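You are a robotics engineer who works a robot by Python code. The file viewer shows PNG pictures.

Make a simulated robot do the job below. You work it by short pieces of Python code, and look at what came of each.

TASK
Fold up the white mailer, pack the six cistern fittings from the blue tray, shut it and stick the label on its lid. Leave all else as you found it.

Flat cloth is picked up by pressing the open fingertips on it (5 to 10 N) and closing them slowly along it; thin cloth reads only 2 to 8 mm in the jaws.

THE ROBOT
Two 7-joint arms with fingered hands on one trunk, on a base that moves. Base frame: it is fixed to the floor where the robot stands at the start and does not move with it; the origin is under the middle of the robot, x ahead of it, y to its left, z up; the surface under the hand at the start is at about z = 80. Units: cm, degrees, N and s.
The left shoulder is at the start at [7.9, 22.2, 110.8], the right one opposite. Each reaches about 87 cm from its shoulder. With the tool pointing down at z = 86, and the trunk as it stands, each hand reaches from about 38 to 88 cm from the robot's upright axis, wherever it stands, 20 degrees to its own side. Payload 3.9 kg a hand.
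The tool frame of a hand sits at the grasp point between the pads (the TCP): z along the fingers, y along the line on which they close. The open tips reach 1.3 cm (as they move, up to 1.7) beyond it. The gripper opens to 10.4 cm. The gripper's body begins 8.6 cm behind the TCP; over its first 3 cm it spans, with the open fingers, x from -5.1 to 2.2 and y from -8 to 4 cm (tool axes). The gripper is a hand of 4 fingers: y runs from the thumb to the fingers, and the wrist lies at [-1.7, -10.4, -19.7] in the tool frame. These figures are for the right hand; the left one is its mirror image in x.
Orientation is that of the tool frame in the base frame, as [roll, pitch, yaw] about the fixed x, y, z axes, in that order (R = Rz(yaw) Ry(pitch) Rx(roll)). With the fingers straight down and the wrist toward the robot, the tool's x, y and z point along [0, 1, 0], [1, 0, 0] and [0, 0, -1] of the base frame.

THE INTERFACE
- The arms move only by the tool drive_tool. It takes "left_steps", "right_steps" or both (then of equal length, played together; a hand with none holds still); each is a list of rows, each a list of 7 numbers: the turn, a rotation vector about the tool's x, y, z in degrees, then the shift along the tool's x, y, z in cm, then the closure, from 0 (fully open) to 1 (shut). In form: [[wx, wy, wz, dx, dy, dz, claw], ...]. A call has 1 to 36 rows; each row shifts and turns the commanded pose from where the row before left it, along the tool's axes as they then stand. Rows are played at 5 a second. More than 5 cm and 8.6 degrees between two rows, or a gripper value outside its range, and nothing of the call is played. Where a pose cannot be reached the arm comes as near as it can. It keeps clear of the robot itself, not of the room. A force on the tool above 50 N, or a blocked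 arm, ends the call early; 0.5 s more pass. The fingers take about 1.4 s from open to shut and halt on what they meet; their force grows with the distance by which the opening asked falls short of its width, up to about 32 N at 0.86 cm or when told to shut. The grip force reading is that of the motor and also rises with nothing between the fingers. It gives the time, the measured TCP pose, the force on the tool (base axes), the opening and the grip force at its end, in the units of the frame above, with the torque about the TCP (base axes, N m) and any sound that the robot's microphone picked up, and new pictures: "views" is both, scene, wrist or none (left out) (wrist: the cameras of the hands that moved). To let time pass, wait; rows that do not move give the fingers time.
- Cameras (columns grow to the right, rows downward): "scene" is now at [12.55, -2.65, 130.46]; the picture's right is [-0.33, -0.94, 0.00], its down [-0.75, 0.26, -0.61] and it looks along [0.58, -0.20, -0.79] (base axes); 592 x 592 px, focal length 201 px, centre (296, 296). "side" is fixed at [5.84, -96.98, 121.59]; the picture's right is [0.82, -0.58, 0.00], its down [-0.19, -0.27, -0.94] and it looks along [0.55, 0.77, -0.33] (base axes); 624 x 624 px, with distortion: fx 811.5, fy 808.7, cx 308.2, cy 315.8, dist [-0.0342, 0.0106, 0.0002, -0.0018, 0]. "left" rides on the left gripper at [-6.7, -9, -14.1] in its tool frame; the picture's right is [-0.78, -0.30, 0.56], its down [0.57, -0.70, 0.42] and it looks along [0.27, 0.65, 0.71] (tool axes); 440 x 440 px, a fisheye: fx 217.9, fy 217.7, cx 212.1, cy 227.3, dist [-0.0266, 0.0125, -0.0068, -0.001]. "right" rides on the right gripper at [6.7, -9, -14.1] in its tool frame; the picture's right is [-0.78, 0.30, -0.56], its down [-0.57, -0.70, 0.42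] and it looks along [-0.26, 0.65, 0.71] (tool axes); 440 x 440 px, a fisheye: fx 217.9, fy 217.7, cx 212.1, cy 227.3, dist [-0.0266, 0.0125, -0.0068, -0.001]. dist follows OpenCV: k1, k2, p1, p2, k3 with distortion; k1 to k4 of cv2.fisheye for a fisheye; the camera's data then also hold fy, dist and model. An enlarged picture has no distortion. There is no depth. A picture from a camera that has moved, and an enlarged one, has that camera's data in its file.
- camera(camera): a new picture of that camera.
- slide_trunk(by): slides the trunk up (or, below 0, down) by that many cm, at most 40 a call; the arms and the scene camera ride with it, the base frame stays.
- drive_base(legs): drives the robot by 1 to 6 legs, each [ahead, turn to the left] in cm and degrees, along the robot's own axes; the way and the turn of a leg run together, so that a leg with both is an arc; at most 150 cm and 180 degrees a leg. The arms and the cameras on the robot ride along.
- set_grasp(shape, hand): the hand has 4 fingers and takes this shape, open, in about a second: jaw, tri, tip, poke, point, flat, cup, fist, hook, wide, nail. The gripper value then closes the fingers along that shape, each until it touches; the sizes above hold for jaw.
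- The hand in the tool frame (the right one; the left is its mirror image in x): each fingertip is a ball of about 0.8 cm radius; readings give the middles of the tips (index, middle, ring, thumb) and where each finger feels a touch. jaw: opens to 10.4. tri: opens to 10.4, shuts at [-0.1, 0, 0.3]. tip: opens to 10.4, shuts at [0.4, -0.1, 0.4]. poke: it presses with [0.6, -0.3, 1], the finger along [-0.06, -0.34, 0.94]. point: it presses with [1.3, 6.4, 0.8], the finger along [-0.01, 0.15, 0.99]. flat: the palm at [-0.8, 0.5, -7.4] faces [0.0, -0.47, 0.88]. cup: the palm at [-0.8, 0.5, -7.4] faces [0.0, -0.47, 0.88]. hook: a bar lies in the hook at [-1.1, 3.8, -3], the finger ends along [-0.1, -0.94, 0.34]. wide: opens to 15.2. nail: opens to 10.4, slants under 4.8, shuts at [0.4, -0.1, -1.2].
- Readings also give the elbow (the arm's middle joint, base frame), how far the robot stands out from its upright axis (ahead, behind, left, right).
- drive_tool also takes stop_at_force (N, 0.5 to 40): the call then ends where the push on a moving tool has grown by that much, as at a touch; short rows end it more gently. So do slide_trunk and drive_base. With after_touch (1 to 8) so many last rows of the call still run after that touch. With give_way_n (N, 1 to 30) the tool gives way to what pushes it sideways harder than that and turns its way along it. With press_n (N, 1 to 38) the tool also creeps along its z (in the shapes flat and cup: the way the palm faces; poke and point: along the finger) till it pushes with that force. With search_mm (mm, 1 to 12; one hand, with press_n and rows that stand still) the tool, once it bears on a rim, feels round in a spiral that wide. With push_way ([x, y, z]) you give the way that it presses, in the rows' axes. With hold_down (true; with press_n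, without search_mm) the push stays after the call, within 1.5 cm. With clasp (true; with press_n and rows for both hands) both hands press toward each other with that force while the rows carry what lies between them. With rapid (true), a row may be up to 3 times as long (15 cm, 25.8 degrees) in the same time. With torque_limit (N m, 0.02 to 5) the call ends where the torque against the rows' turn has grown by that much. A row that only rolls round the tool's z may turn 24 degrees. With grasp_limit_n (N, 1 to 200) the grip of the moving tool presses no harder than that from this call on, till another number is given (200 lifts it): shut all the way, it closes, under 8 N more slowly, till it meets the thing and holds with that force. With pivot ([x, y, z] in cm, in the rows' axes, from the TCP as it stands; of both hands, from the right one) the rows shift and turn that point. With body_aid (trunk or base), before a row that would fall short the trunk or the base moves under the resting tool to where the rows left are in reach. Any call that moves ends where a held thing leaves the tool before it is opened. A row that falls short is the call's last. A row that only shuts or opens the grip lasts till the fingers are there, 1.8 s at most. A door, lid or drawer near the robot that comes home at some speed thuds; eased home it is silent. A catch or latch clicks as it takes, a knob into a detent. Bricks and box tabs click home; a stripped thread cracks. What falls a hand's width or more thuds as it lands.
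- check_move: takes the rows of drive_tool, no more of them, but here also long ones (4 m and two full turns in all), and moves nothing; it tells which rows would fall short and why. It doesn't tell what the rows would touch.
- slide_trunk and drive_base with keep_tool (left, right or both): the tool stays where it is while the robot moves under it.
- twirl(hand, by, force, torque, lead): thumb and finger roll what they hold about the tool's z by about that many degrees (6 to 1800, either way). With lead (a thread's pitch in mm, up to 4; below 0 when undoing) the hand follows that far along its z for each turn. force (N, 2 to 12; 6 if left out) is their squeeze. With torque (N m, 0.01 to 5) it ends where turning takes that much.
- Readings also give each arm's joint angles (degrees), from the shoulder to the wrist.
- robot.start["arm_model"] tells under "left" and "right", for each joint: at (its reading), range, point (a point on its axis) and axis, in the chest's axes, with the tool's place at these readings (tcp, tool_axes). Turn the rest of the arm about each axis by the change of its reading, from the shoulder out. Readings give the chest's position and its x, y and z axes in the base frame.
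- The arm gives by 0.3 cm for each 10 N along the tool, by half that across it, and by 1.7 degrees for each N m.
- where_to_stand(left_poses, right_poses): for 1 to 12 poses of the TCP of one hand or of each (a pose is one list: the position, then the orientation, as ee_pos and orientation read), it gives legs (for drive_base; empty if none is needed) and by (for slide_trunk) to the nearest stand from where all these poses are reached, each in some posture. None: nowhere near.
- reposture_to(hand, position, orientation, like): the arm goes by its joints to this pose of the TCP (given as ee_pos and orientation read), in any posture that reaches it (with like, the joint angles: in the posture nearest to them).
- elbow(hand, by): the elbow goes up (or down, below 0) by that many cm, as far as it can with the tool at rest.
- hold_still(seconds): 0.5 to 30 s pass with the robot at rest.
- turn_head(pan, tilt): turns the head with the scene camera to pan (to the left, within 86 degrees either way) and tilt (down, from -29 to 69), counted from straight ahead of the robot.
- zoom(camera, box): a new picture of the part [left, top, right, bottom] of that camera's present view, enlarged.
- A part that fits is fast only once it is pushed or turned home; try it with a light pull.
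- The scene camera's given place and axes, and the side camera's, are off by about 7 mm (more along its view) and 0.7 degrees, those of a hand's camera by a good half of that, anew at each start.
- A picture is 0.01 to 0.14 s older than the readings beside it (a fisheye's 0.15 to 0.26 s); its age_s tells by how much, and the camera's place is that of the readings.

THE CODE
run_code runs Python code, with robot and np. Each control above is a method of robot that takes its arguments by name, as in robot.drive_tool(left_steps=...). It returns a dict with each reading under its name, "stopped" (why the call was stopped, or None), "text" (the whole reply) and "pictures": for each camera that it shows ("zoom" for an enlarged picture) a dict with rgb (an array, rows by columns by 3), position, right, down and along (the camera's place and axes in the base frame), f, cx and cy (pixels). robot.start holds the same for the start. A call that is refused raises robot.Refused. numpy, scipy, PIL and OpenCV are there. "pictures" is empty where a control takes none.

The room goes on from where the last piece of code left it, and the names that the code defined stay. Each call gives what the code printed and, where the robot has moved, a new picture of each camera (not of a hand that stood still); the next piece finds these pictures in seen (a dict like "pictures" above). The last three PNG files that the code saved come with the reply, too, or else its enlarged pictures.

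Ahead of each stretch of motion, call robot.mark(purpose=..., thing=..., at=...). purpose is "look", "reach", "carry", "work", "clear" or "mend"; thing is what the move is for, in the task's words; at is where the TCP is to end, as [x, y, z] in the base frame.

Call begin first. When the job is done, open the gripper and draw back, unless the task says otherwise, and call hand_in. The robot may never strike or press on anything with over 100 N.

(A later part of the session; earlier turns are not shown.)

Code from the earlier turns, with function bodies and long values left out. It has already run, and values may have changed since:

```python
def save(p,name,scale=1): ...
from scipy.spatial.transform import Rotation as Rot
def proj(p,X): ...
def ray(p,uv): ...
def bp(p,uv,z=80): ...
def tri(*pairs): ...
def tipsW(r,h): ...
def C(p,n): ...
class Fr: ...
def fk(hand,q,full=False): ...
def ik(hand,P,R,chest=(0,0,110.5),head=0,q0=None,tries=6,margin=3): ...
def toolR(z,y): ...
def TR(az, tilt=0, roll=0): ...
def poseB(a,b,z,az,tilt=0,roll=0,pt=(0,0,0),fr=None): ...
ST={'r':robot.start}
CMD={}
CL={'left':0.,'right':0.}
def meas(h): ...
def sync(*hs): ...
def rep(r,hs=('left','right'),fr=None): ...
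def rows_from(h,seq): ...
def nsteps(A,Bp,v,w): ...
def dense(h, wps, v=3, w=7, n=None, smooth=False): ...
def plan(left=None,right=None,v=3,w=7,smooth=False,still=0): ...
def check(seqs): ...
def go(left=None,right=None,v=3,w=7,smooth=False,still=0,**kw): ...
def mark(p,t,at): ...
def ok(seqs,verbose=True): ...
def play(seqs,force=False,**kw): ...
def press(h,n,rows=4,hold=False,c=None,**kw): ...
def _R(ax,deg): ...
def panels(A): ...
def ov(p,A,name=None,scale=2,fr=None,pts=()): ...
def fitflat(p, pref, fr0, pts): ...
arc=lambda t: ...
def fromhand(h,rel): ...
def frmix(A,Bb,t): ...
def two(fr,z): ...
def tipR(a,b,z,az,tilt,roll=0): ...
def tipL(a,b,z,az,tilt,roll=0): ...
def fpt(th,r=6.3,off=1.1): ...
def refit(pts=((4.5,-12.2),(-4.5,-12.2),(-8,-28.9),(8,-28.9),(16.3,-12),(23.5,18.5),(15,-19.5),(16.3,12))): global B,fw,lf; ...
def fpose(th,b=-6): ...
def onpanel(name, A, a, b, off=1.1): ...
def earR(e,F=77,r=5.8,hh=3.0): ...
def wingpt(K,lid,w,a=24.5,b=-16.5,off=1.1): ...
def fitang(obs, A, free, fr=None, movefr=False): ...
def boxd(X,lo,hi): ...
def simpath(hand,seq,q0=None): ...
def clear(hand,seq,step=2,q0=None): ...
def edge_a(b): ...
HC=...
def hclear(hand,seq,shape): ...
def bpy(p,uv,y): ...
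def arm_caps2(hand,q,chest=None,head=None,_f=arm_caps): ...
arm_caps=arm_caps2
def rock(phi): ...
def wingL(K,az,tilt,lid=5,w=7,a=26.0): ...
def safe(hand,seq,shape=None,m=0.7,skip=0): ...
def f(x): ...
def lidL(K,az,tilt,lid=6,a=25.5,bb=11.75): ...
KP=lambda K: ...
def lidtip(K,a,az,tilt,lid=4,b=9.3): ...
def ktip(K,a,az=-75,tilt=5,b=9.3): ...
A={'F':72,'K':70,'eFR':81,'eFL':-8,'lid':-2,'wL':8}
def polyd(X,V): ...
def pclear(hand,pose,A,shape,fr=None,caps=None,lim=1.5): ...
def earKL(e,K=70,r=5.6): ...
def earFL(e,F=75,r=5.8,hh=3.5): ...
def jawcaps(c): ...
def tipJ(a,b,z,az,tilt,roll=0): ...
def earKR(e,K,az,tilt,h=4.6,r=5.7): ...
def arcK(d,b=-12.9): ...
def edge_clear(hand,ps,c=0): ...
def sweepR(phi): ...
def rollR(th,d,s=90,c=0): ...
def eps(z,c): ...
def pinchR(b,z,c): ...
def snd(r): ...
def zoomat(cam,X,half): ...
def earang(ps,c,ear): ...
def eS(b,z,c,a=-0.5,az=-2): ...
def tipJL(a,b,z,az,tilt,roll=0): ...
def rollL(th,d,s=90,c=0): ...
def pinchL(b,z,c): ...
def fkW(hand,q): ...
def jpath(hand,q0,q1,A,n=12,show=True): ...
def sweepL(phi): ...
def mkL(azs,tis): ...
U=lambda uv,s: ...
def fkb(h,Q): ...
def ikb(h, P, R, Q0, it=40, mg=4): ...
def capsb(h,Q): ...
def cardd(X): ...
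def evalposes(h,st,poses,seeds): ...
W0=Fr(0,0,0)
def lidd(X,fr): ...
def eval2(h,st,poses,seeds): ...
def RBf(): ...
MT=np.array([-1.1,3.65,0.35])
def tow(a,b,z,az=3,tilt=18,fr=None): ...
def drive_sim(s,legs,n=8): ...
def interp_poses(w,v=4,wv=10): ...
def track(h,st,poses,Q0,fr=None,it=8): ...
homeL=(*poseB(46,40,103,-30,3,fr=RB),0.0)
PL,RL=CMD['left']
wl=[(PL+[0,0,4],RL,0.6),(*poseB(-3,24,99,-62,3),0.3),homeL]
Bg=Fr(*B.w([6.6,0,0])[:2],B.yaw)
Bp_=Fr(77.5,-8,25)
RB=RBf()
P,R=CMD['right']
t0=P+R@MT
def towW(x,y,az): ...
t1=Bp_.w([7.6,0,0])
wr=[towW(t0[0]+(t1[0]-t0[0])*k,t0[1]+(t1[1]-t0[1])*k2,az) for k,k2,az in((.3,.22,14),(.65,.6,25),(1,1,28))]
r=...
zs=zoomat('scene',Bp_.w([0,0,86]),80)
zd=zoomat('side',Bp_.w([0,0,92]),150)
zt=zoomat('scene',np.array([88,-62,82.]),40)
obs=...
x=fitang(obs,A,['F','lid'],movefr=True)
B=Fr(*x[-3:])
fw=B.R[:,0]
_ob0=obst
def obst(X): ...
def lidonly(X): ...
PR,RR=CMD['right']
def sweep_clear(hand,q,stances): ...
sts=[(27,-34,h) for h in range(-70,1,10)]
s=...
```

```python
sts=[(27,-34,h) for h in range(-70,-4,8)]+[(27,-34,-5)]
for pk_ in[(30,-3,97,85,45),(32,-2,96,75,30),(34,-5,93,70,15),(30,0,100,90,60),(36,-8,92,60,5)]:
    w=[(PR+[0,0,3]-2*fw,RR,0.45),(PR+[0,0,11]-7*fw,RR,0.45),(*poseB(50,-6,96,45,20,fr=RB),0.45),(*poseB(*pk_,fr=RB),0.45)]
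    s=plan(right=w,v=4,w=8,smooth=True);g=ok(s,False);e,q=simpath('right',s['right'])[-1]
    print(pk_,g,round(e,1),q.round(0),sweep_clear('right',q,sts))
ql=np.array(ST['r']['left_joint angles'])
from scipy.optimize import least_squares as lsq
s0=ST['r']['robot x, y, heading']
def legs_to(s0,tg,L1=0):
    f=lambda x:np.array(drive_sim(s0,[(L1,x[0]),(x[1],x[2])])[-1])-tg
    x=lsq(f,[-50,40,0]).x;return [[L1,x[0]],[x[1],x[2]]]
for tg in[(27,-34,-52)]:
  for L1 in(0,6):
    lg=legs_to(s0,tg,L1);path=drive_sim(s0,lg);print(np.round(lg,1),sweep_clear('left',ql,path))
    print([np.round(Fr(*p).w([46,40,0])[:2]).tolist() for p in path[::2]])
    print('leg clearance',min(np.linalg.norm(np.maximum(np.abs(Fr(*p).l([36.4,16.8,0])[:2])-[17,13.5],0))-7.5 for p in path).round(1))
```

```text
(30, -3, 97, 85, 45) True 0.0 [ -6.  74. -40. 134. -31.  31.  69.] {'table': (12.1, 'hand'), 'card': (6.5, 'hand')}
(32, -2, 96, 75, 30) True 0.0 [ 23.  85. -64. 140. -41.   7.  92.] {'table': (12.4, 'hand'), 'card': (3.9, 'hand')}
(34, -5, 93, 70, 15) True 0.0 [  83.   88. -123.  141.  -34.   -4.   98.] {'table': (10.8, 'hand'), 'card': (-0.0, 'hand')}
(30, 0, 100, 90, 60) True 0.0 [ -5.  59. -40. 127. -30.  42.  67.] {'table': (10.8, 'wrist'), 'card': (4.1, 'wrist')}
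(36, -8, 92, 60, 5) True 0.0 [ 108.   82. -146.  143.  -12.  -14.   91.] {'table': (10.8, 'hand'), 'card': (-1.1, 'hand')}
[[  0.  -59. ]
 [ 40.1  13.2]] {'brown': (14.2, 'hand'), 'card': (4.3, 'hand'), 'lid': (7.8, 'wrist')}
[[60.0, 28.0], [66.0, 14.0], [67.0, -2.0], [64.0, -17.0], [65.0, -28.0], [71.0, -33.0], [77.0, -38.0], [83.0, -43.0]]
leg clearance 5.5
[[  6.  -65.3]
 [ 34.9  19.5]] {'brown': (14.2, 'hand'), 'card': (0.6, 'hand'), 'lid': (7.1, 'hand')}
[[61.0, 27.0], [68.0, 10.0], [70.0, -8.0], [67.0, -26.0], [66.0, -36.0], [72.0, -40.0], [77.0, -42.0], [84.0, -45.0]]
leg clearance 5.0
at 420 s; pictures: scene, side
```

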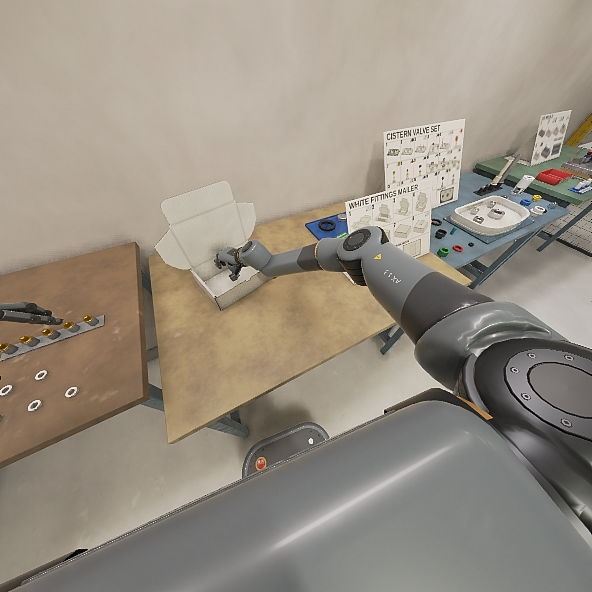

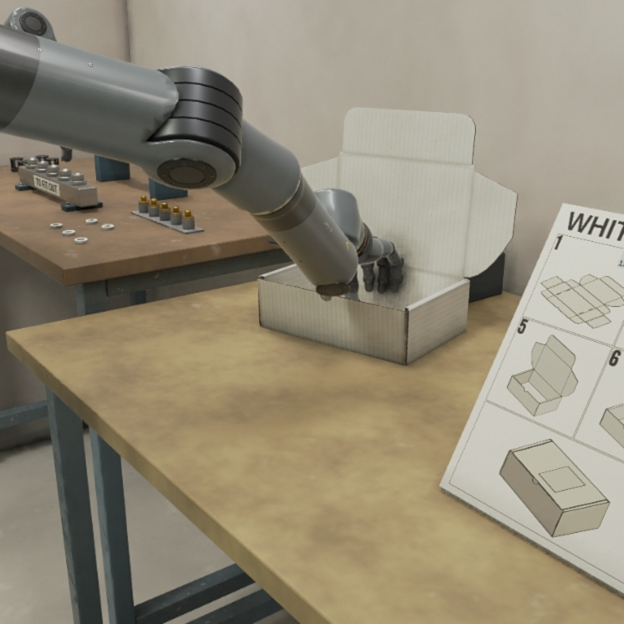

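```python
parkR=(*poseB(28,-2,100,87,47,fr=RB),0.45)
w=[(PR+[0,0,3]-2*fw,RR,0.45),(PR+[0,0,10]-5*fw,RR,0.45),(*poseB(52,-6,97,48,24,fr=RB),0.45),parkR]
s=plan(right=w,v=3.5,w=7,smooth=True)
print([(i,c) for i,ps in enumerate(s['right']) for c in [pclear('right',ps,A,'jaw',caps=jawcaps(.45),lim=1.2)] if c])
if safe('right',s['right']) and ok(s):
    mark('clear','folded mailer',parkR[0]);r=snd(play(s))
qr=np.array(ST['r']['right_joint angles']);print(sweep_clear('right',qr,sts))
for tg in[(27,-34,-48),(27,-34,-54),(27,-34,-60),(27,-32,-54),(28,-31,-54)]:
    lg=legs_to(s0,tg,0);path=drive_sim(s0,lg,12);print(tg,np.round(lg,1).tolist(),sweep_clear('left',ql,path),sweep_clear('right',qr,path))
zt=zoomat('scene',np.array([88,-62,82.]),36);save(zt,'c.png',1.6)
```

```text
[]
right clearance {} max ik err 0.0 end q [ -5.  78. -41. 140. -25.  29.  65.]
check: every row is in reach
right 
t 425.9 stopped: None
  right B [-41.34  16.22 100.05] ori [133.0, 0.1, 170.7] F(B) [ 0.48 -0.15  0.3 ] w 5.66 gf 0.1 q [-10  72 -33 138 -36  33  75]
  * right joints allow a turn about the tool's z of [30.0, -180.0]
    right off by [-0.01 -0.07  0.05] 0.1 deg
{'card': (8.8, 'wrist')}
(27, -34, -48) [[0.0, -63.0], [40.3, 21.2]] {'brown': (14.2, 'hand'), 'card': (4.2, 'hand'), 'lid': (6.2, 'wrist')} {}
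(27, -34, -54) [[0.0, -57.0], [40.1, 9.2]] {'brown': (14.2, 'hand'), 'card': (4.1, 'hand'), 'lid': (8.0, 'wrist')} {}
(27, -34, -60) [[0.0, -51.0], [40.0, -2.8]] {'brown': (14.2, 'hand'), 'card': (4.0, 'hand'), 'lid': (7.9, 'wrist')} {}
(27, -32, -54) [[0.0, -53.9], [38.4, 6.1]] {'brown': (14.2, 'hand'), 'card': (6.4, 'hand'), 'lid': (6.6, 'wrist')} {}
(28, -31, -54) [[0.0, -49.7], [38.1, 1.9]] {'brown': (14.2, 'hand'), 'card': (8.9, 'hand'), 'lid': (5.1, 'wrist')} {}
at 428 s; pictures: scene, right, side, c.png
```

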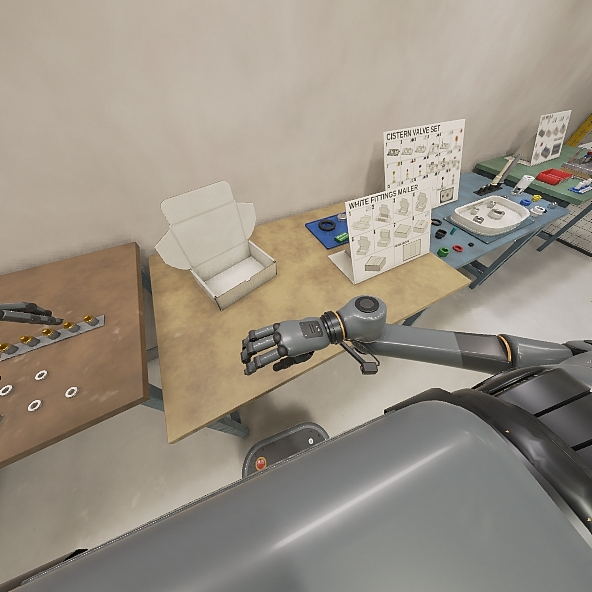

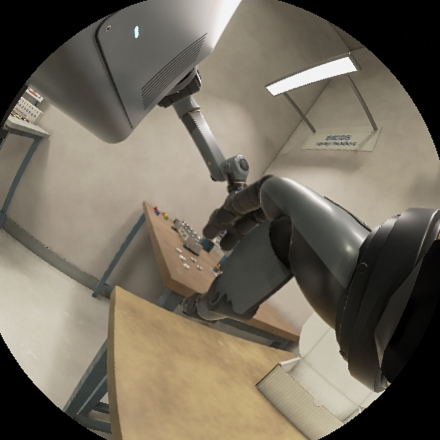

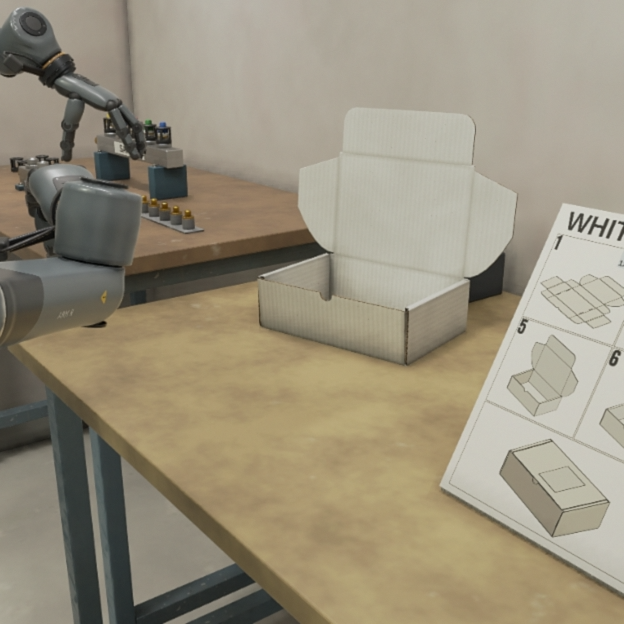

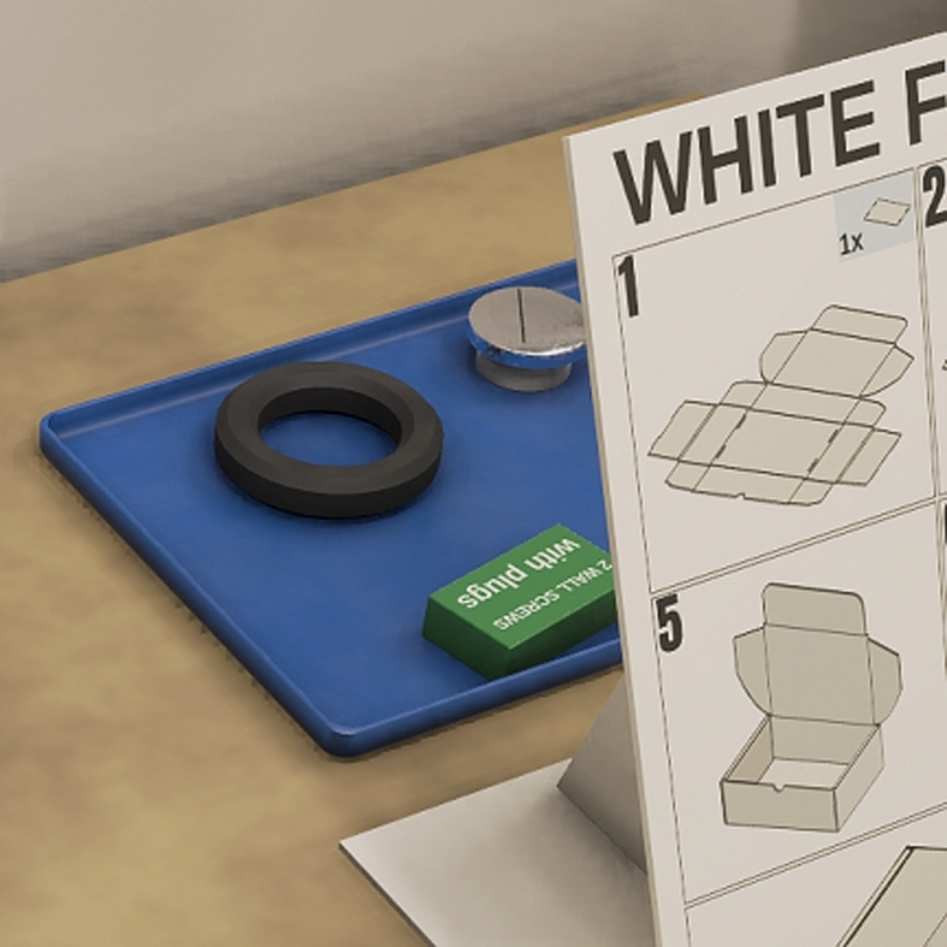

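```python
zt1=zt
pr=C(robot.camera(camera='right')['pictures']['right'],'right')
for uv in[(115,143),(128,136),(95,132),(40,90)]:
    o,d=ray(pr,uv);o=RB.l(o);d=d@RB.R;print(uv,[(o+d*(y-o[1])/d[1]).round(1) for y in(-10,10)])
lg=legs_to(s0,(27,-32,-54),0);lg=[[float(a),float(b)] for a,b in lg]
lg=[[2,lg[0][1]],[lg[1][0]-1.8,lg[1][1]]];path=drive_sim(s0,lg,12);print(path[-1],sweep_clear('left',ql,path))
```

```text
(115, 143) [array([ 18.1, -10. , 103.4]), array([ 12.5,  10. , 104.1])]
(128, 136) [array([ 18.4, -10. , 103.9]), array([ 13.4,  10. , 105.9])]
(95, 132) [array([ 17. , -10. , 103.3]), array([  9.1,  10. , 103.7])]
(40, 90) [array([ 12.9, -10. , 103.4]), array([ -4.4,  10. , 104.1])]
(np.float64(27.635102209488238), np.float64(-31.54400562583307), -53.99999999999054) {'brown': (14.2, 'hand'), 'card': (7.1, 'hand'), 'lid': (6.0, 'wrist')}
at 430 s; pictures: none, as the robot has not moved
```

```python
mark('reach','fittings in the blue tray',[87,-45,103])
r=snd(robot.drive_base(legs=lg));rep(r,fr=W0);sync();print(r['robot x, y, heading']);RB=RBf()
pl=C(robot.camera(camera='left')['pictures']['left'],'left');save(pl,'a.png',2)
print(proj(pl,np.array([[78,-50,81],[100,-50,81],[100,-83,81],[78,-83,81.]])))
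```

```text
t 434.9 stopped: None
  left B [ 87.72 -44.25 102.91] ori [177.3, -0.2, 6.8] F(B) [-0.3 -0.1  0. ] w 9.52 gf 0.0 q [ 67 124 -90 112 -40  36 126]
  right B [ 43.29 -55.15  99.99] ori [133.0, 0.0, 123.6] F(B) [ 1.1  0.1 -0.5] w 5.66 gf 0.2 q [-10  72 -33 138 -36  33  75]
[28.09, -31.17, -53.1]
[[323.77 252.88]
 [219.24 304.58]
 [196.02 194.84]
 [260.67 151.62]]
at 435 s; pictures: scene, right, left, side, a.png
```

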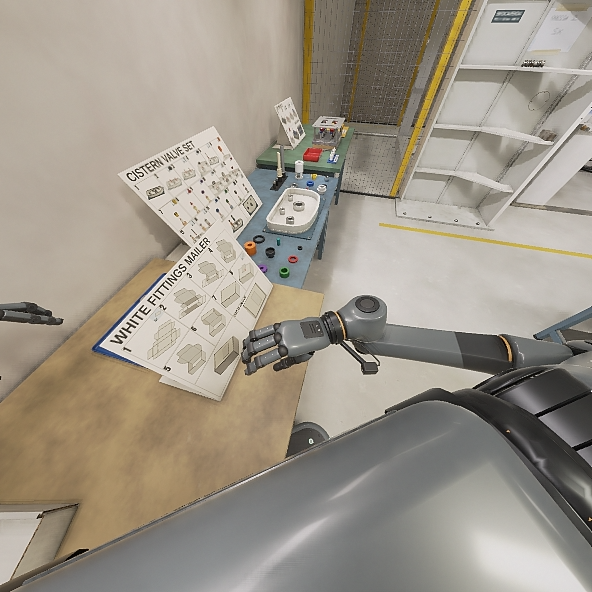

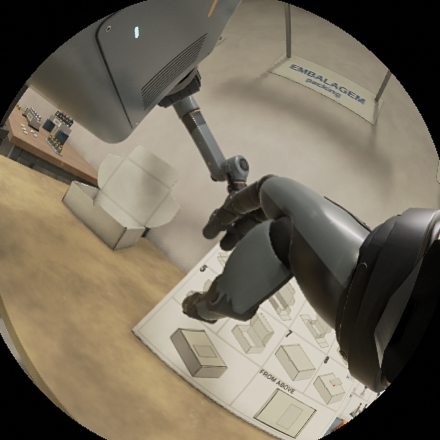

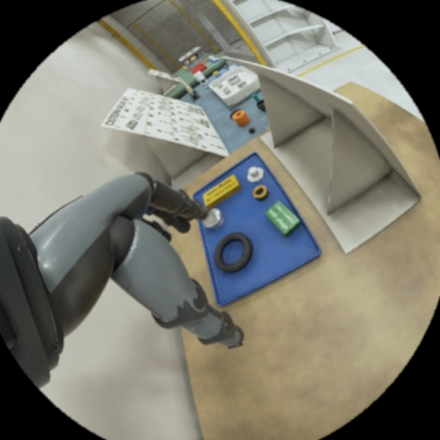

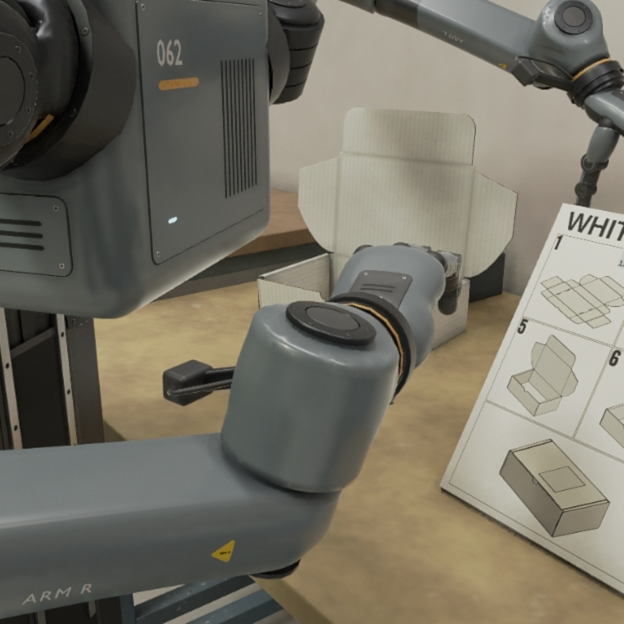

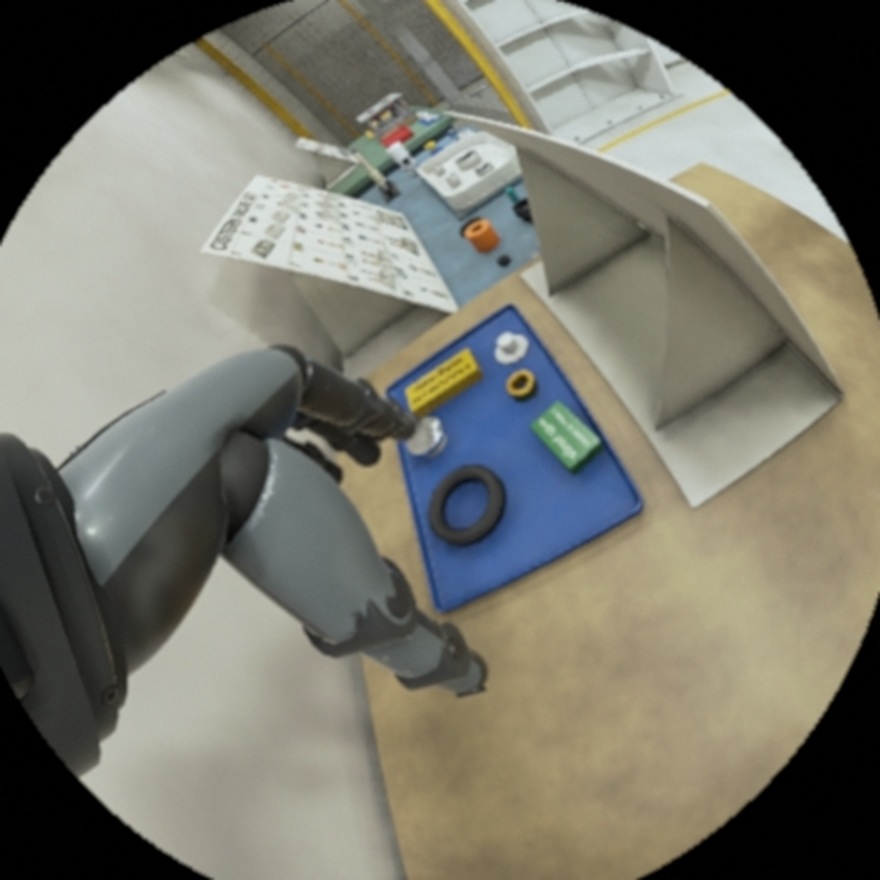

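```python
za=C(robot.zoom(camera='left',box=[190,145,330,305])['pictures']['zoom'],'left');print(za['rgb'].shape);save(za,'a.png',2.2)
zb=C(robot.zoom(camera='left',box=[198,152,278,232])['pictures']['zoom'],'left');save(zb,'b.png',2.2)
```

```text
(440, 440, 3)
at 438 s; pictures: a.png, b.png
```

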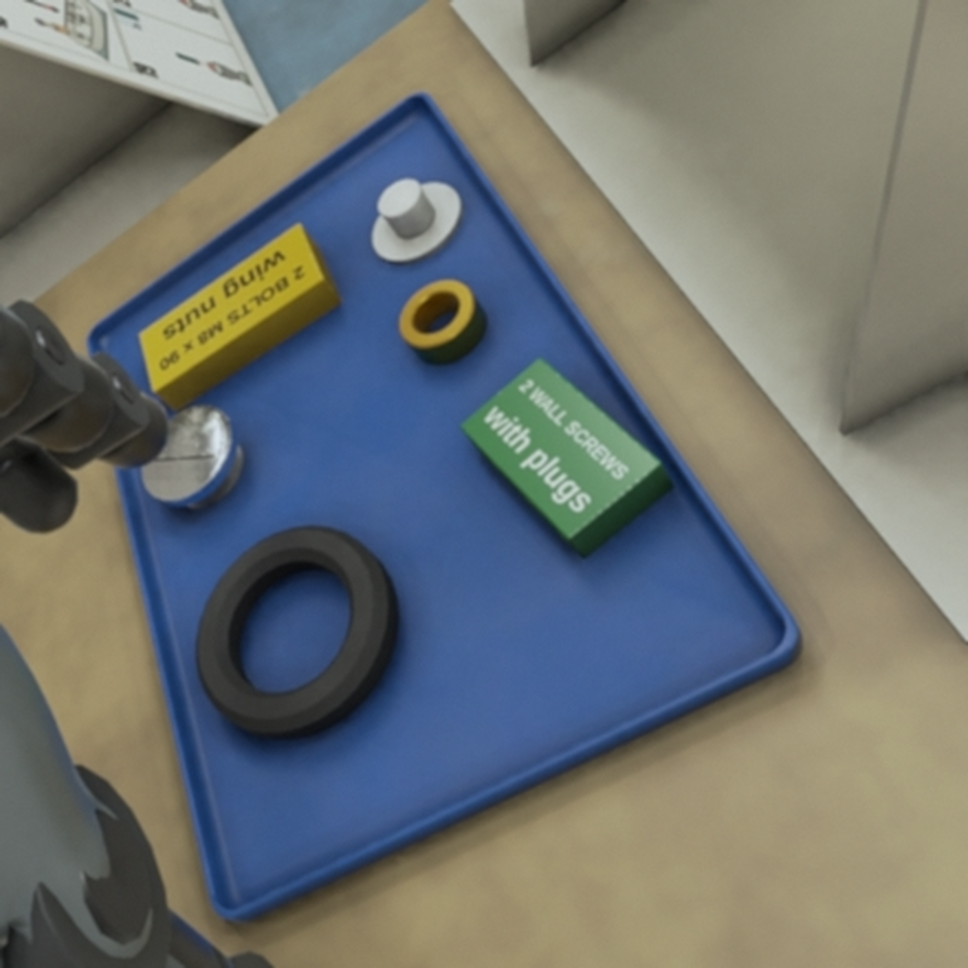

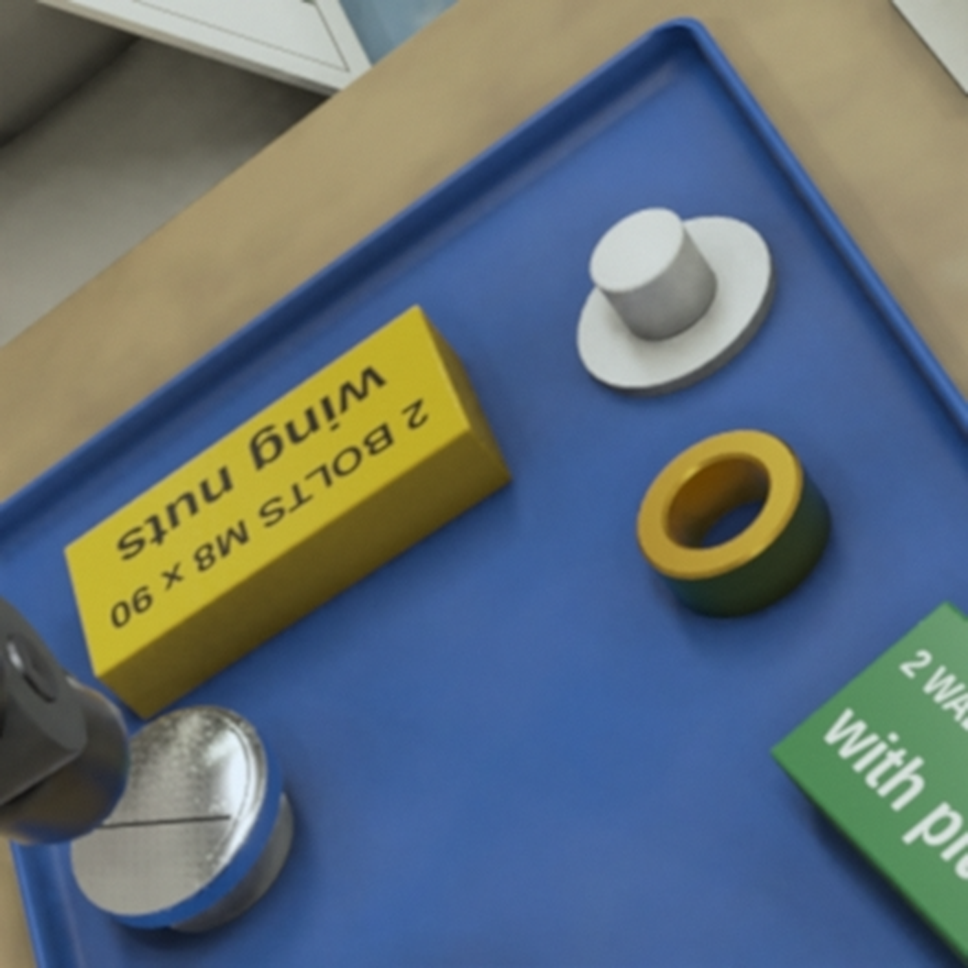

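```python
T=lambda a,b:tri((za,U(a,2.2)),(zt1,U(b,1.6)))
print('green top',T((460,427),(560,524)),T((572,541),(427,597)),T((660,462),(510,648)))
print('green bot',T((587,555),(422,635)),T((672,485),(491,680)))
print('tray',T((228,915),(42,415)),T((798,640),(345,737)))
print('button',T((186,456),(524,320)))
ZF=80.35
def circ(p,pts,s,z):
    X=np.array([bp(p,U(uv,s),z)[:2] for uv in pts]);f=lambda x:np.linalg.norm(X-x[:2],axis=1)-x[2];r_=lsq(f,[*X.mean(0),2]);return r_.x.round(2),np.abs(r_.fun).max().round(2)
def vert(p,top,bot,s,z0=ZF):
    X=bp(p,U(bot,s),z0);o,d=ray(p,U(top,s));t=((X[:2]-o[:2])@d[:2])/(d[:2]@d[:2]);return X.round(2),(o+t*d).round(2)
print('green edge',vert(za,(572,541),(587,555),2.2),vert(za,(660,462),(672,485),2.2))
print('yellow edge',vert(zb,(472,428),(511,480),2.2),vert(zb,(98,676),(145,718),2.2))
for z in(82.6,83.0): print('yellow top',z,[bp(zb,U(uv,2.2),z)[:2].round(2) for uv in[(417,305),(472,428),(98,676),(64,550)]])
for z in(82.0,82.3): print('green top',z,[bp(za,U(uv,2.2),z)[:2].round(2) for uv in[(460,427),(540,359),(660,462),(572,541)]])
for z in(82,82.4): print('brass top',z,circ(zb,[(638,525),(660,478),(700,442),(750,430),(790,450),(802,490),(780,535),(735,570),(680,577)],2.2,z))
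print('brass bot',circ(zb,[(690,610),(730,617),(780,598),(820,556),(830,520)],2.2,ZF))
for z in(80.7,): print('cap flange',circ(zb,[(577,335),(600,380),(640,389),(700,367),(755,310),(770,260),(750,222),(715,217)],2.2,z))
for z in(82.6,83): print('cap top',z,circ(zb,[(590,270),(610,228),(650,208),(683,225),(665,272),(620,293)],2.2,z))
print('cap neck',circ(zb,[(635,333),(660,339),(700,315),(716,285)],2.2,80.7))
for z in(82.7,83.1): print('button top',z,circ(zb,[(73,860),(100,908),(150,914),(210,880),(255,820),(266,765),(240,715),(195,707)],2.2,z),circ(zt1,[(469,325),(490,294),(525,286),(565,296),(560,352),(510,351)],1.6,z))
print('button bot',circ(zt1,[(476,370),(495,386),(530,391),(560,385),(572,370)],1.6,ZF))
for z in(81.5,82): print('ring',z,circ(za,[(197,655),(215,580),(260,540),(310,527),(365,548),(390,600),(370,675),(300,727),(235,720)],2.2,z),circ(zt1,[(214,440),(240,388),(320,362),(400,377),(442,435),(330,498)],1.6,z))
print('ring hole',circ(za,[(230,650),(250,585),(300,562),(345,580),(345,640),(290,690),(250,688)],2.2,82))
print('tray corners',[bp(za,U(uv,2.2),81.3).round(1) for uv in[(228,915),(798,640),(422,95),(90,335)]])
print('card',[bp(pl,U(uv,2),80.2).round(1) for uv in[(696,505),(843,396),(657,427),(551,296),(522,272)]], 'card2',[bp(pl,U(uv,2),80).round(1) for uv in[(457,312),(345,358)]])
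```

```text
green top (array([ 84.67, -63.18,  81.98]), [0.08, 0.08]) (array([ 82.95, -56.25,  82.07]), [0.08, 0.08]) (array([ 79.19, -57.35,  82.06]), [0.13, 0.13])
green bot (array([ 82.87, -56.35,  80.48]), [0.15, 0.15]) (array([ 79.27, -56.97,  80.83]), [0.23, 0.23])
tray (array([ 99.53, -49.32,  81.78]), [0.09, 0.09]) (array([ 78.55, -50.23,  81.02]), [0.05, 0.05])
button (array([ 96.24, -69.31,  82.5 ]), [0.14, 0.14])
green edge (array([ 82.86, -56.6 ,  80.35]), array([ 82.97, -56.58,  81.68])) (array([ 79.21, -57.53,  80.35]), array([ 79.16, -57.53,  82.01]))
yellow edge (array([ 87.31, -74.78,  80.35]), array([ 87.24, -74.8 ,  82.19])) (array([ 97.26, -74.8 ,  80.35]), array([ 97.24, -74.81,  82.2 ]))
yellow top 82.6 [array([ 87.21, -78.78]), array([ 87.15, -74.33]), array([ 97.04, -74.35]), array([ 97.13, -78.76])]
yellow top 83.0 [array([ 87.12, -78.27]), array([ 87.07, -73.87]), array([ 96.84, -73.89]), array([ 96.93, -78.24])]
green top 82.0 [array([ 84.66, -63.26]), array([ 80.83, -64.18]), array([ 79.16, -57.54]), array([ 82.94, -56.38])]
green top 82.3 [array([ 84.62, -63.02]), array([ 80.82, -63.93]), array([ 79.17, -57.34]), array([ 82.91, -56.2 ])]
brass top 82 (array([ 83.48, -69.19,   1.69]), np.float64(0.05))
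brass top 82.4 (array([ 83.44, -68.8 ,   1.67]), np.float64(0.05))
brass bot (array([ 83.53, -69.5 ,   1.72]), np.float64(0.0))
cap flange (array([ 82.58, -76.37,   2.23]), np.float64(0.06))
cap top 82.6 (array([ 82.55, -76.12,   1.09]), np.float64(0.03))
cap top 83 (array([ 82.52, -75.64,   1.08]), np.float64(0.03))
cap neck (array([ 82.57, -76.42,   1.02]), np.float64(0.02))
button top 82.7 (array([ 96.16, -69.52,   2.48]), np.float64(0.03)) (array([ 95.73, -69.08,   2.46]), np.float64(0.11))
button top 83.1 (array([ 95.96, -69.12,   2.45]), np.float64(0.03)) (array([ 95.19, -68.63,   2.44]), np.float64(0.1))
button bot (array([ 96.31, -69.6 ,   2.01]), np.float64(0.06))
ring 81.5 (array([ 94.22, -59.36,   4.45]), np.float64(0.19)) (array([ 94.28, -59.09,   4.54]), np.float64(0.24))
ring 82 (array([ 94.01, -59.02,   4.38]), np.float64(0.19)) (array([ 93.64, -58.63,   4.5 ]), np.float64(0.24))
ring hole (array([ 94.01, -58.98,   2.81]), np.float64(0.09))
tray corners [array([ 99.8, -49.6,  81.3]), array([ 78.5, -50.2,  81.3]), array([ 79.4, -83.3,  81.3]), array([100.8, -82.9,  81.3])]
card [array([ 74.1, -48.1,  80.2]), array([ 55.3, -48.5,  80.2]), array([ 73.4, -56.8,  80.2]), array([ 74.1, -82.1,  80.2]), array([ 75. , -90.7,  80.2])] card2 [array([ 86.8, -91.6,  80. ]), array([ 109.1, -101. ,   80. ])]
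at 438 s; pictures: none, as the robot has not moved
```

```python
import inspect
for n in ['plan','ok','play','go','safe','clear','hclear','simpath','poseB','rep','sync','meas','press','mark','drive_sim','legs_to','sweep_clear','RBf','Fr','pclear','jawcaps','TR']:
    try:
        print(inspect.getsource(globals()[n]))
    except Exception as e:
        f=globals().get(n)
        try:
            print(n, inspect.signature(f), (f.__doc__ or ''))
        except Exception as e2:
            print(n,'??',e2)
p=robot.camera(camera='scene'); 
print(p['text'][:1500])
```

```text
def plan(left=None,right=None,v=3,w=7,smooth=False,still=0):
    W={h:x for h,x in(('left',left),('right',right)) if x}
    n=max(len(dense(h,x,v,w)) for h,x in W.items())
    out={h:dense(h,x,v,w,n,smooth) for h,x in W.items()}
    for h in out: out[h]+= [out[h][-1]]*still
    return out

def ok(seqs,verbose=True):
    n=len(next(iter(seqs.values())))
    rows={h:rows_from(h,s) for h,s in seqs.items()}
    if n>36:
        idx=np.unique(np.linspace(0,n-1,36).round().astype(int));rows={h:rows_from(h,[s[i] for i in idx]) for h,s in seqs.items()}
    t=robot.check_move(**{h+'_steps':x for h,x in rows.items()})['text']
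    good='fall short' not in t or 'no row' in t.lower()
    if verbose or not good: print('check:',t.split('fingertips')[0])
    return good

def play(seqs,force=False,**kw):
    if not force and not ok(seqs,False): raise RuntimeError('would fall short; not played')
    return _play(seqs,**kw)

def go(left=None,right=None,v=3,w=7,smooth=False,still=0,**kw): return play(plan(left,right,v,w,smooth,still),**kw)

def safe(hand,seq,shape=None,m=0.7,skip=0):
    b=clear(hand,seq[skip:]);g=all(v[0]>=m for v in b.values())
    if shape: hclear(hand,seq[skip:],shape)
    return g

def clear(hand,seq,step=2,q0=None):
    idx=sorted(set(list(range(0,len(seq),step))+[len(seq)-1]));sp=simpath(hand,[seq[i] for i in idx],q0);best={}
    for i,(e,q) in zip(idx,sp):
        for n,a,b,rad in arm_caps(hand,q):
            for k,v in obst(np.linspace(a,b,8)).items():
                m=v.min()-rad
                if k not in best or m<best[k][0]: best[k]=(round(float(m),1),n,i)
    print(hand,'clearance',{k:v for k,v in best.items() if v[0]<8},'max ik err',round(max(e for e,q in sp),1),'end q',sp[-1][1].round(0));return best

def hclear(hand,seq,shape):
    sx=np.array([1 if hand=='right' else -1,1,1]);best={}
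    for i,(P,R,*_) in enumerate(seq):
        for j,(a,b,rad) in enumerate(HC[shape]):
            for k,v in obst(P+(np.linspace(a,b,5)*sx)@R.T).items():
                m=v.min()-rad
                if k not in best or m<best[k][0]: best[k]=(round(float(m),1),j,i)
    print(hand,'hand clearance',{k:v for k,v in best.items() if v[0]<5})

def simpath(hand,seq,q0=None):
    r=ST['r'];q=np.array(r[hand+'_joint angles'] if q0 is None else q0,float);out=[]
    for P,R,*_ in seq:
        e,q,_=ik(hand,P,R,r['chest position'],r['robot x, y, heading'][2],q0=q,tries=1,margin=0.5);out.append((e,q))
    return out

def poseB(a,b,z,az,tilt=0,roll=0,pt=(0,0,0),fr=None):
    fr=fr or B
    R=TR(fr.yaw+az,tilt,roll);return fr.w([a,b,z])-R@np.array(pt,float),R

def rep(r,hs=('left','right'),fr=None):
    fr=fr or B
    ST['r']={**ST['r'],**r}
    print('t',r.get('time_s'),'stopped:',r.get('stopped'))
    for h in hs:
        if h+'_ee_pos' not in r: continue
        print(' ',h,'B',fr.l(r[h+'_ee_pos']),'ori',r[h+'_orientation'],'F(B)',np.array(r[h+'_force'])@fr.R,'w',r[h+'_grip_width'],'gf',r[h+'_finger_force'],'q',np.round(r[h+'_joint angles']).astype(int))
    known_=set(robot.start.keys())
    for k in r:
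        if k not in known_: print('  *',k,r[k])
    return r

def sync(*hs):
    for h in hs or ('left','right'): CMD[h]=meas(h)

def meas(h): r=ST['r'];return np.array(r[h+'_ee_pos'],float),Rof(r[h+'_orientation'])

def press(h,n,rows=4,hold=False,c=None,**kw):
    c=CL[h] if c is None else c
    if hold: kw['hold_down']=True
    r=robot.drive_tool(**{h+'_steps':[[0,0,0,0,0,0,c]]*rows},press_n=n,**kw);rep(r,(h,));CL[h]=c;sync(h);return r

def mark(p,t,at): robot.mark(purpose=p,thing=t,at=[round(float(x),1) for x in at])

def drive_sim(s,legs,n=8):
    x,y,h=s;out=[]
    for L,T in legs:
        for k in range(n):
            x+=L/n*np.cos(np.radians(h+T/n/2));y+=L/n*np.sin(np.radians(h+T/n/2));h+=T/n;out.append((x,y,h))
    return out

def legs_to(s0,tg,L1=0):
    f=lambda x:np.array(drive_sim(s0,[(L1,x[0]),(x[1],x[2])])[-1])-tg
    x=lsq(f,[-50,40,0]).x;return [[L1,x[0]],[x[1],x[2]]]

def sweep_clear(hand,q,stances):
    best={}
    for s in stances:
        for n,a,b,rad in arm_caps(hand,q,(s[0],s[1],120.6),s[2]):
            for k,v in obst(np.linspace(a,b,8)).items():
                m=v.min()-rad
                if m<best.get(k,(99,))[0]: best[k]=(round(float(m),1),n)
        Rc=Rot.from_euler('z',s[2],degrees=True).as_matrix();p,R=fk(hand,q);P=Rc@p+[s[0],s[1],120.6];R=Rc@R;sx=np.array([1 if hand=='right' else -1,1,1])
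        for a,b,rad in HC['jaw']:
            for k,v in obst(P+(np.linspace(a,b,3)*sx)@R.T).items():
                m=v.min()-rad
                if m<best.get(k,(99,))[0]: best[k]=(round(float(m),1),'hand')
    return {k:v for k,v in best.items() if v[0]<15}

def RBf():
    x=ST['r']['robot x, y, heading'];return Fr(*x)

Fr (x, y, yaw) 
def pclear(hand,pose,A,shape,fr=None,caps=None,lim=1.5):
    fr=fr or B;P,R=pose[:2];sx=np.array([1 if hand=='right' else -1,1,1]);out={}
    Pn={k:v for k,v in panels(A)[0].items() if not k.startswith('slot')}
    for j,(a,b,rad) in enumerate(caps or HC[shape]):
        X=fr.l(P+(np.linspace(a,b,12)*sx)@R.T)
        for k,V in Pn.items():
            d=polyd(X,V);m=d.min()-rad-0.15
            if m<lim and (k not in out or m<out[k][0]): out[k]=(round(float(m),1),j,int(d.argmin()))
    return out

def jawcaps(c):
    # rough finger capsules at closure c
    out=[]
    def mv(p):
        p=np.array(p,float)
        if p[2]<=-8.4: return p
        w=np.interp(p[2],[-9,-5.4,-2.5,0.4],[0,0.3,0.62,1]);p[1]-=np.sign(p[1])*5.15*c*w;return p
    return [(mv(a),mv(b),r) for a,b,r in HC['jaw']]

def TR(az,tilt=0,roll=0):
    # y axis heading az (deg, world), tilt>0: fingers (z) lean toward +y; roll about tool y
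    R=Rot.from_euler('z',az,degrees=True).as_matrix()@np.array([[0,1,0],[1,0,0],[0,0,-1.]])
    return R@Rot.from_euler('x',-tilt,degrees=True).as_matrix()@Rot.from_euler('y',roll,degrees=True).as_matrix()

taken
at 440 s; pictures: none, as the robot has not moved
```

```python
print(HC['jaw']); print(A); print(CL, CMD)
pics={c:robot.camera(camera=c)['pictures'][c] for c in ['scene','side','left']}
from PIL import Image
for c in pics: Image.fromarray(pics[c]['rgb']).save(f'{c}_now.png')
```

```text
[((1.2, 5.9, 0.3), (1.2, 6.4, -2.5), 0.9), ((1.2, 6.4, -2.5), (1.15, 5.5, -5.4), 1.1), ((1.15, 5.5, -5.4), (1.1, 2.7, -9), 1.15), ((-3.5, 6, 0), (-3.45, 6.4, -2.8), 0.9), ((-3.45, 6.4, -2.8), (-3.4, 5.5, -5.4), 1.1), ((-3.4, 5.5, -5.4), (-3.3, 3, -8.5), 1.15), ((0, -6, 0.1), (0, -5.8, -3), 1.0), ((0, -5.8, -3), (0, -3.5, -9), 1.4), ((-3, 2, -9), (-2.5, -4, -12), 2.2), ((0.6, 2, -9), (0, -4, -11), 2.2), ((-1.1, 6, 0.4), (-1.1, 6.4, -2.5), 0.9)]
{'F': np.float64(85.47587085683912), 'K': 85.5, 'eFR': 90, 'eFL': 90, 'lid': np.float64(-0.2338310537647438), 'wL': 6, 'eKL': 90, 'eKR': 90, 'sR': 90, 'r1R': 90, 'r2R': 90, 'sL': 90, 'r1L': 90, 'r2L': 90}
{'left': 0.0, 'right': 0.45} {'left': (array([ 87.72, -44.25, 102.91]), array([[ 0.99,  0.12,  0.01],
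       [ 0.12, -0.99, -0.05],
       [ 0.  ,  0.05, -1.  ]])), 'right': (array([ 43.29, -55.15,  99.99]), array([[-0.55,  0.57,  0.61],
       [ 0.83,  0.38,  0.4 ],
       [-0.  ,  0.73, -0.68]]))}
at 442 s; pictures: scene_now.png, side_now.png, left_now.png
```

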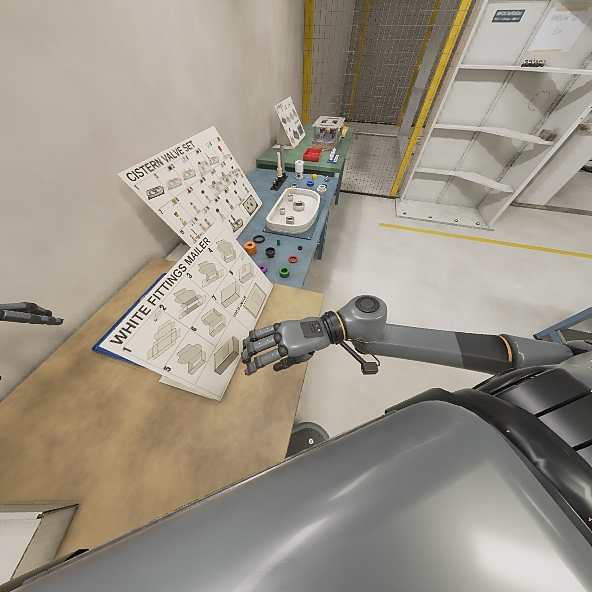

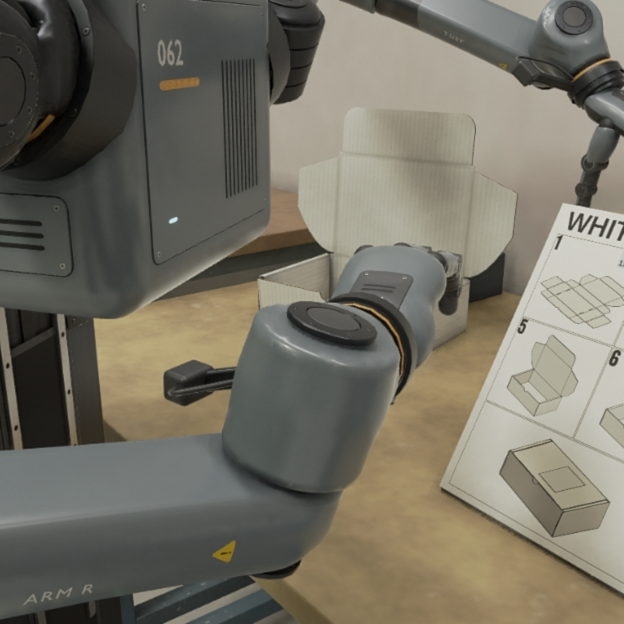

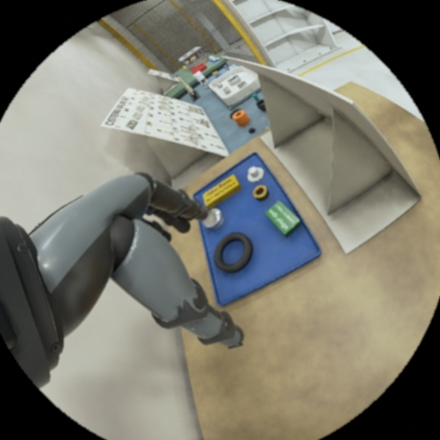

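```python
items={'ring':(94.1,-59.1),'chrome':(96.25,-69.55),'yellow':(92.3,-77.05),'green':(81.9,-60.3),'brass':(83.5,-69.45),'white':(82.57,-76.4)}
q0=np.array(ST['r']['left_joint angles'])
PW=lambda x,y,z,az,t=0,r=0:(np.array([x,y,z],float),TR(az,t,r))
for hd in (-53,-45,-38,-30):
  st=(28.09,-31.17,hd,120.4)
  for azp in (-70,-50,-30,-10,10):
    w=[PW(82.57,-76.4,81.8,-95),PW(83,-74,93,-95),PW(86,-42,96,-75),poseB(-2,0,96,azp-B.yaw),poseB(-1,0,82,azp-B.yaw)]
    ps=interp_poses(w)
    E,MG,CC_,LL,QQ=track('left',st,ps,q0[None],fr=B)
    print(hd,azp,'err',E.max().round(1),'mg',MG.min().round(0),'card',CC_.min().round(1),'lid',LL.min().round(1),QQ[0,0].round(0),QQ[-1,0].round(0))
```

```text
-53 -70 err 4.6 mg 1.0 card 3.4 lid 1.0 [ 64.  47. -86.  53. -58.  32. 136.] [-15. 126. -88. 124.  72.  50.  -3.]
-53 -50 err 6.1 mg 1.0 card 3.4 lid 1.5 [ 64.  47. -86.  53. -58.  32. 136.] [-14. 127. -87. 131.  93.  49.  -4.]
-53 -30 err 7.5 mg 1.0 card 3.4 lid 2.0 [ 64.  47. -86.  53. -58.  32. 136.] [-38. 130. -61. 136. 120.  54.  -2.]
-53 -10 err 9.4 mg 1.0 card 3.4 lid 2.5 [ 64.  47. -86.  53. -58.  32. 136.] [  55.  143. -146.  123.  -66.  -24.  171.]
-53 10 err 7.9 mg 1.0 card 3.4 lid 2.2 [ 64.  47. -86.  53. -58.  32. 136.] [  47.  137. -145.  129.  -43.  -37.  171.]
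-45 -70 err 3.8 mg 1.0 card 3.4 lid 0.2 [ 66.  31. -82.  39. -60.  37. 131.] [  16.  127. -105.  125.   56.   35.    6.]
-45 -50 err 5.4 mg 1.0 card 3.4 lid 0.7 [ 66.  31. -82.  39. -60.  37. 131.] [  21.  130. -106.  133.   87.   29.   -7.]
-45 -30 err 9.5 mg 1.0 card 3.4 lid 1.1 [ 66.  31. -82.  39. -60.  37. 131.] [  27.  132. -106.  138.  125.   27.  -24.]
-45 -10 err 7.8 mg 1.0 card 3.4 lid 1.7 [ 66.  31. -82.  39. -60.  37. 131.] [  48.  133. -134.  124.  -63.  -26.  171.]
-45 10 err 6.6 mg 1.0 card 3.4 lid 2.2 [ 66.  31. -82.  39. -60.  37. 131.] [  19.  128. -110.  133.  -34.  -41.  170.]
-38 -70 err 2.0 mg 1.0 card 1.8 lid -0.3 [ 69.  12. -78.  18. -59.  43. 121.] [  51.  127. -127.  121.   29.   24.   26.]
-38 -50 err 4.4 mg 1.0 card 1.8 lid 0.2 [ 69.  12. -78.  18. -59.  43. 121.] [  49.  130. -120.  133.   84.   13.  -10.]
-38 -30 err 6.1 mg 1.0 card 1.8 lid 0.9 [ 69.  12. -78.  18. -59.  43. 121.] [  86.  146. -146.  119.  -91.    5.  166.]
-38 -10 err 5.8 mg 1.0 card 1.8 lid 1.8 [ 69.  12. -78.  18. -59.  43. 121.] [  25.  126. -106.  127.  -52.  -29.  166.]
-38 10 err 6.0 mg 1.0 card 1.8 lid 1.3 [ 69.  12. -78.  18. -59.  43. 121.] [ -5. 125. -78. 135. -24. -43. 165.]
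-30 -70 err 2.2 mg 1.0 card 1.1 lid -0.2 [  77.    3. -115.   16.  -17.   39.  115.] [  81.  122. -146.  115.    0.   22.   51.]
-30 -50 err 2.2 mg 1.0 card 1.1 lid 0.3 [  77.    3. -115.   16.  -17.   39.  115.] [  82.  129. -146.  129.   41.    2.   23.]
-30 -30 err 2.2 mg 1.0 card 1.1 lid 0.9 [  77.    3. -115.   16.  -17.   39.  115.] [  86.  129. -146.  117.  -78.   -2.  160.]
-30 -10 err 2.7 mg 1.0 card 1.1 lid 1.1 [  77.    3. -115.   16.  -17.   39.  115.] [  0. 121. -72. 128. -38. -29. 154.]
-30 10 err 4.3 mg 1.0 card 1.1 lid 0.0 [  77.    3. -115.   16.  -17.   39.  115.] [-32. 125. -40. 134. -12. -43. 156.]
at 442 s; pictures: none, as the robot has not moved
```

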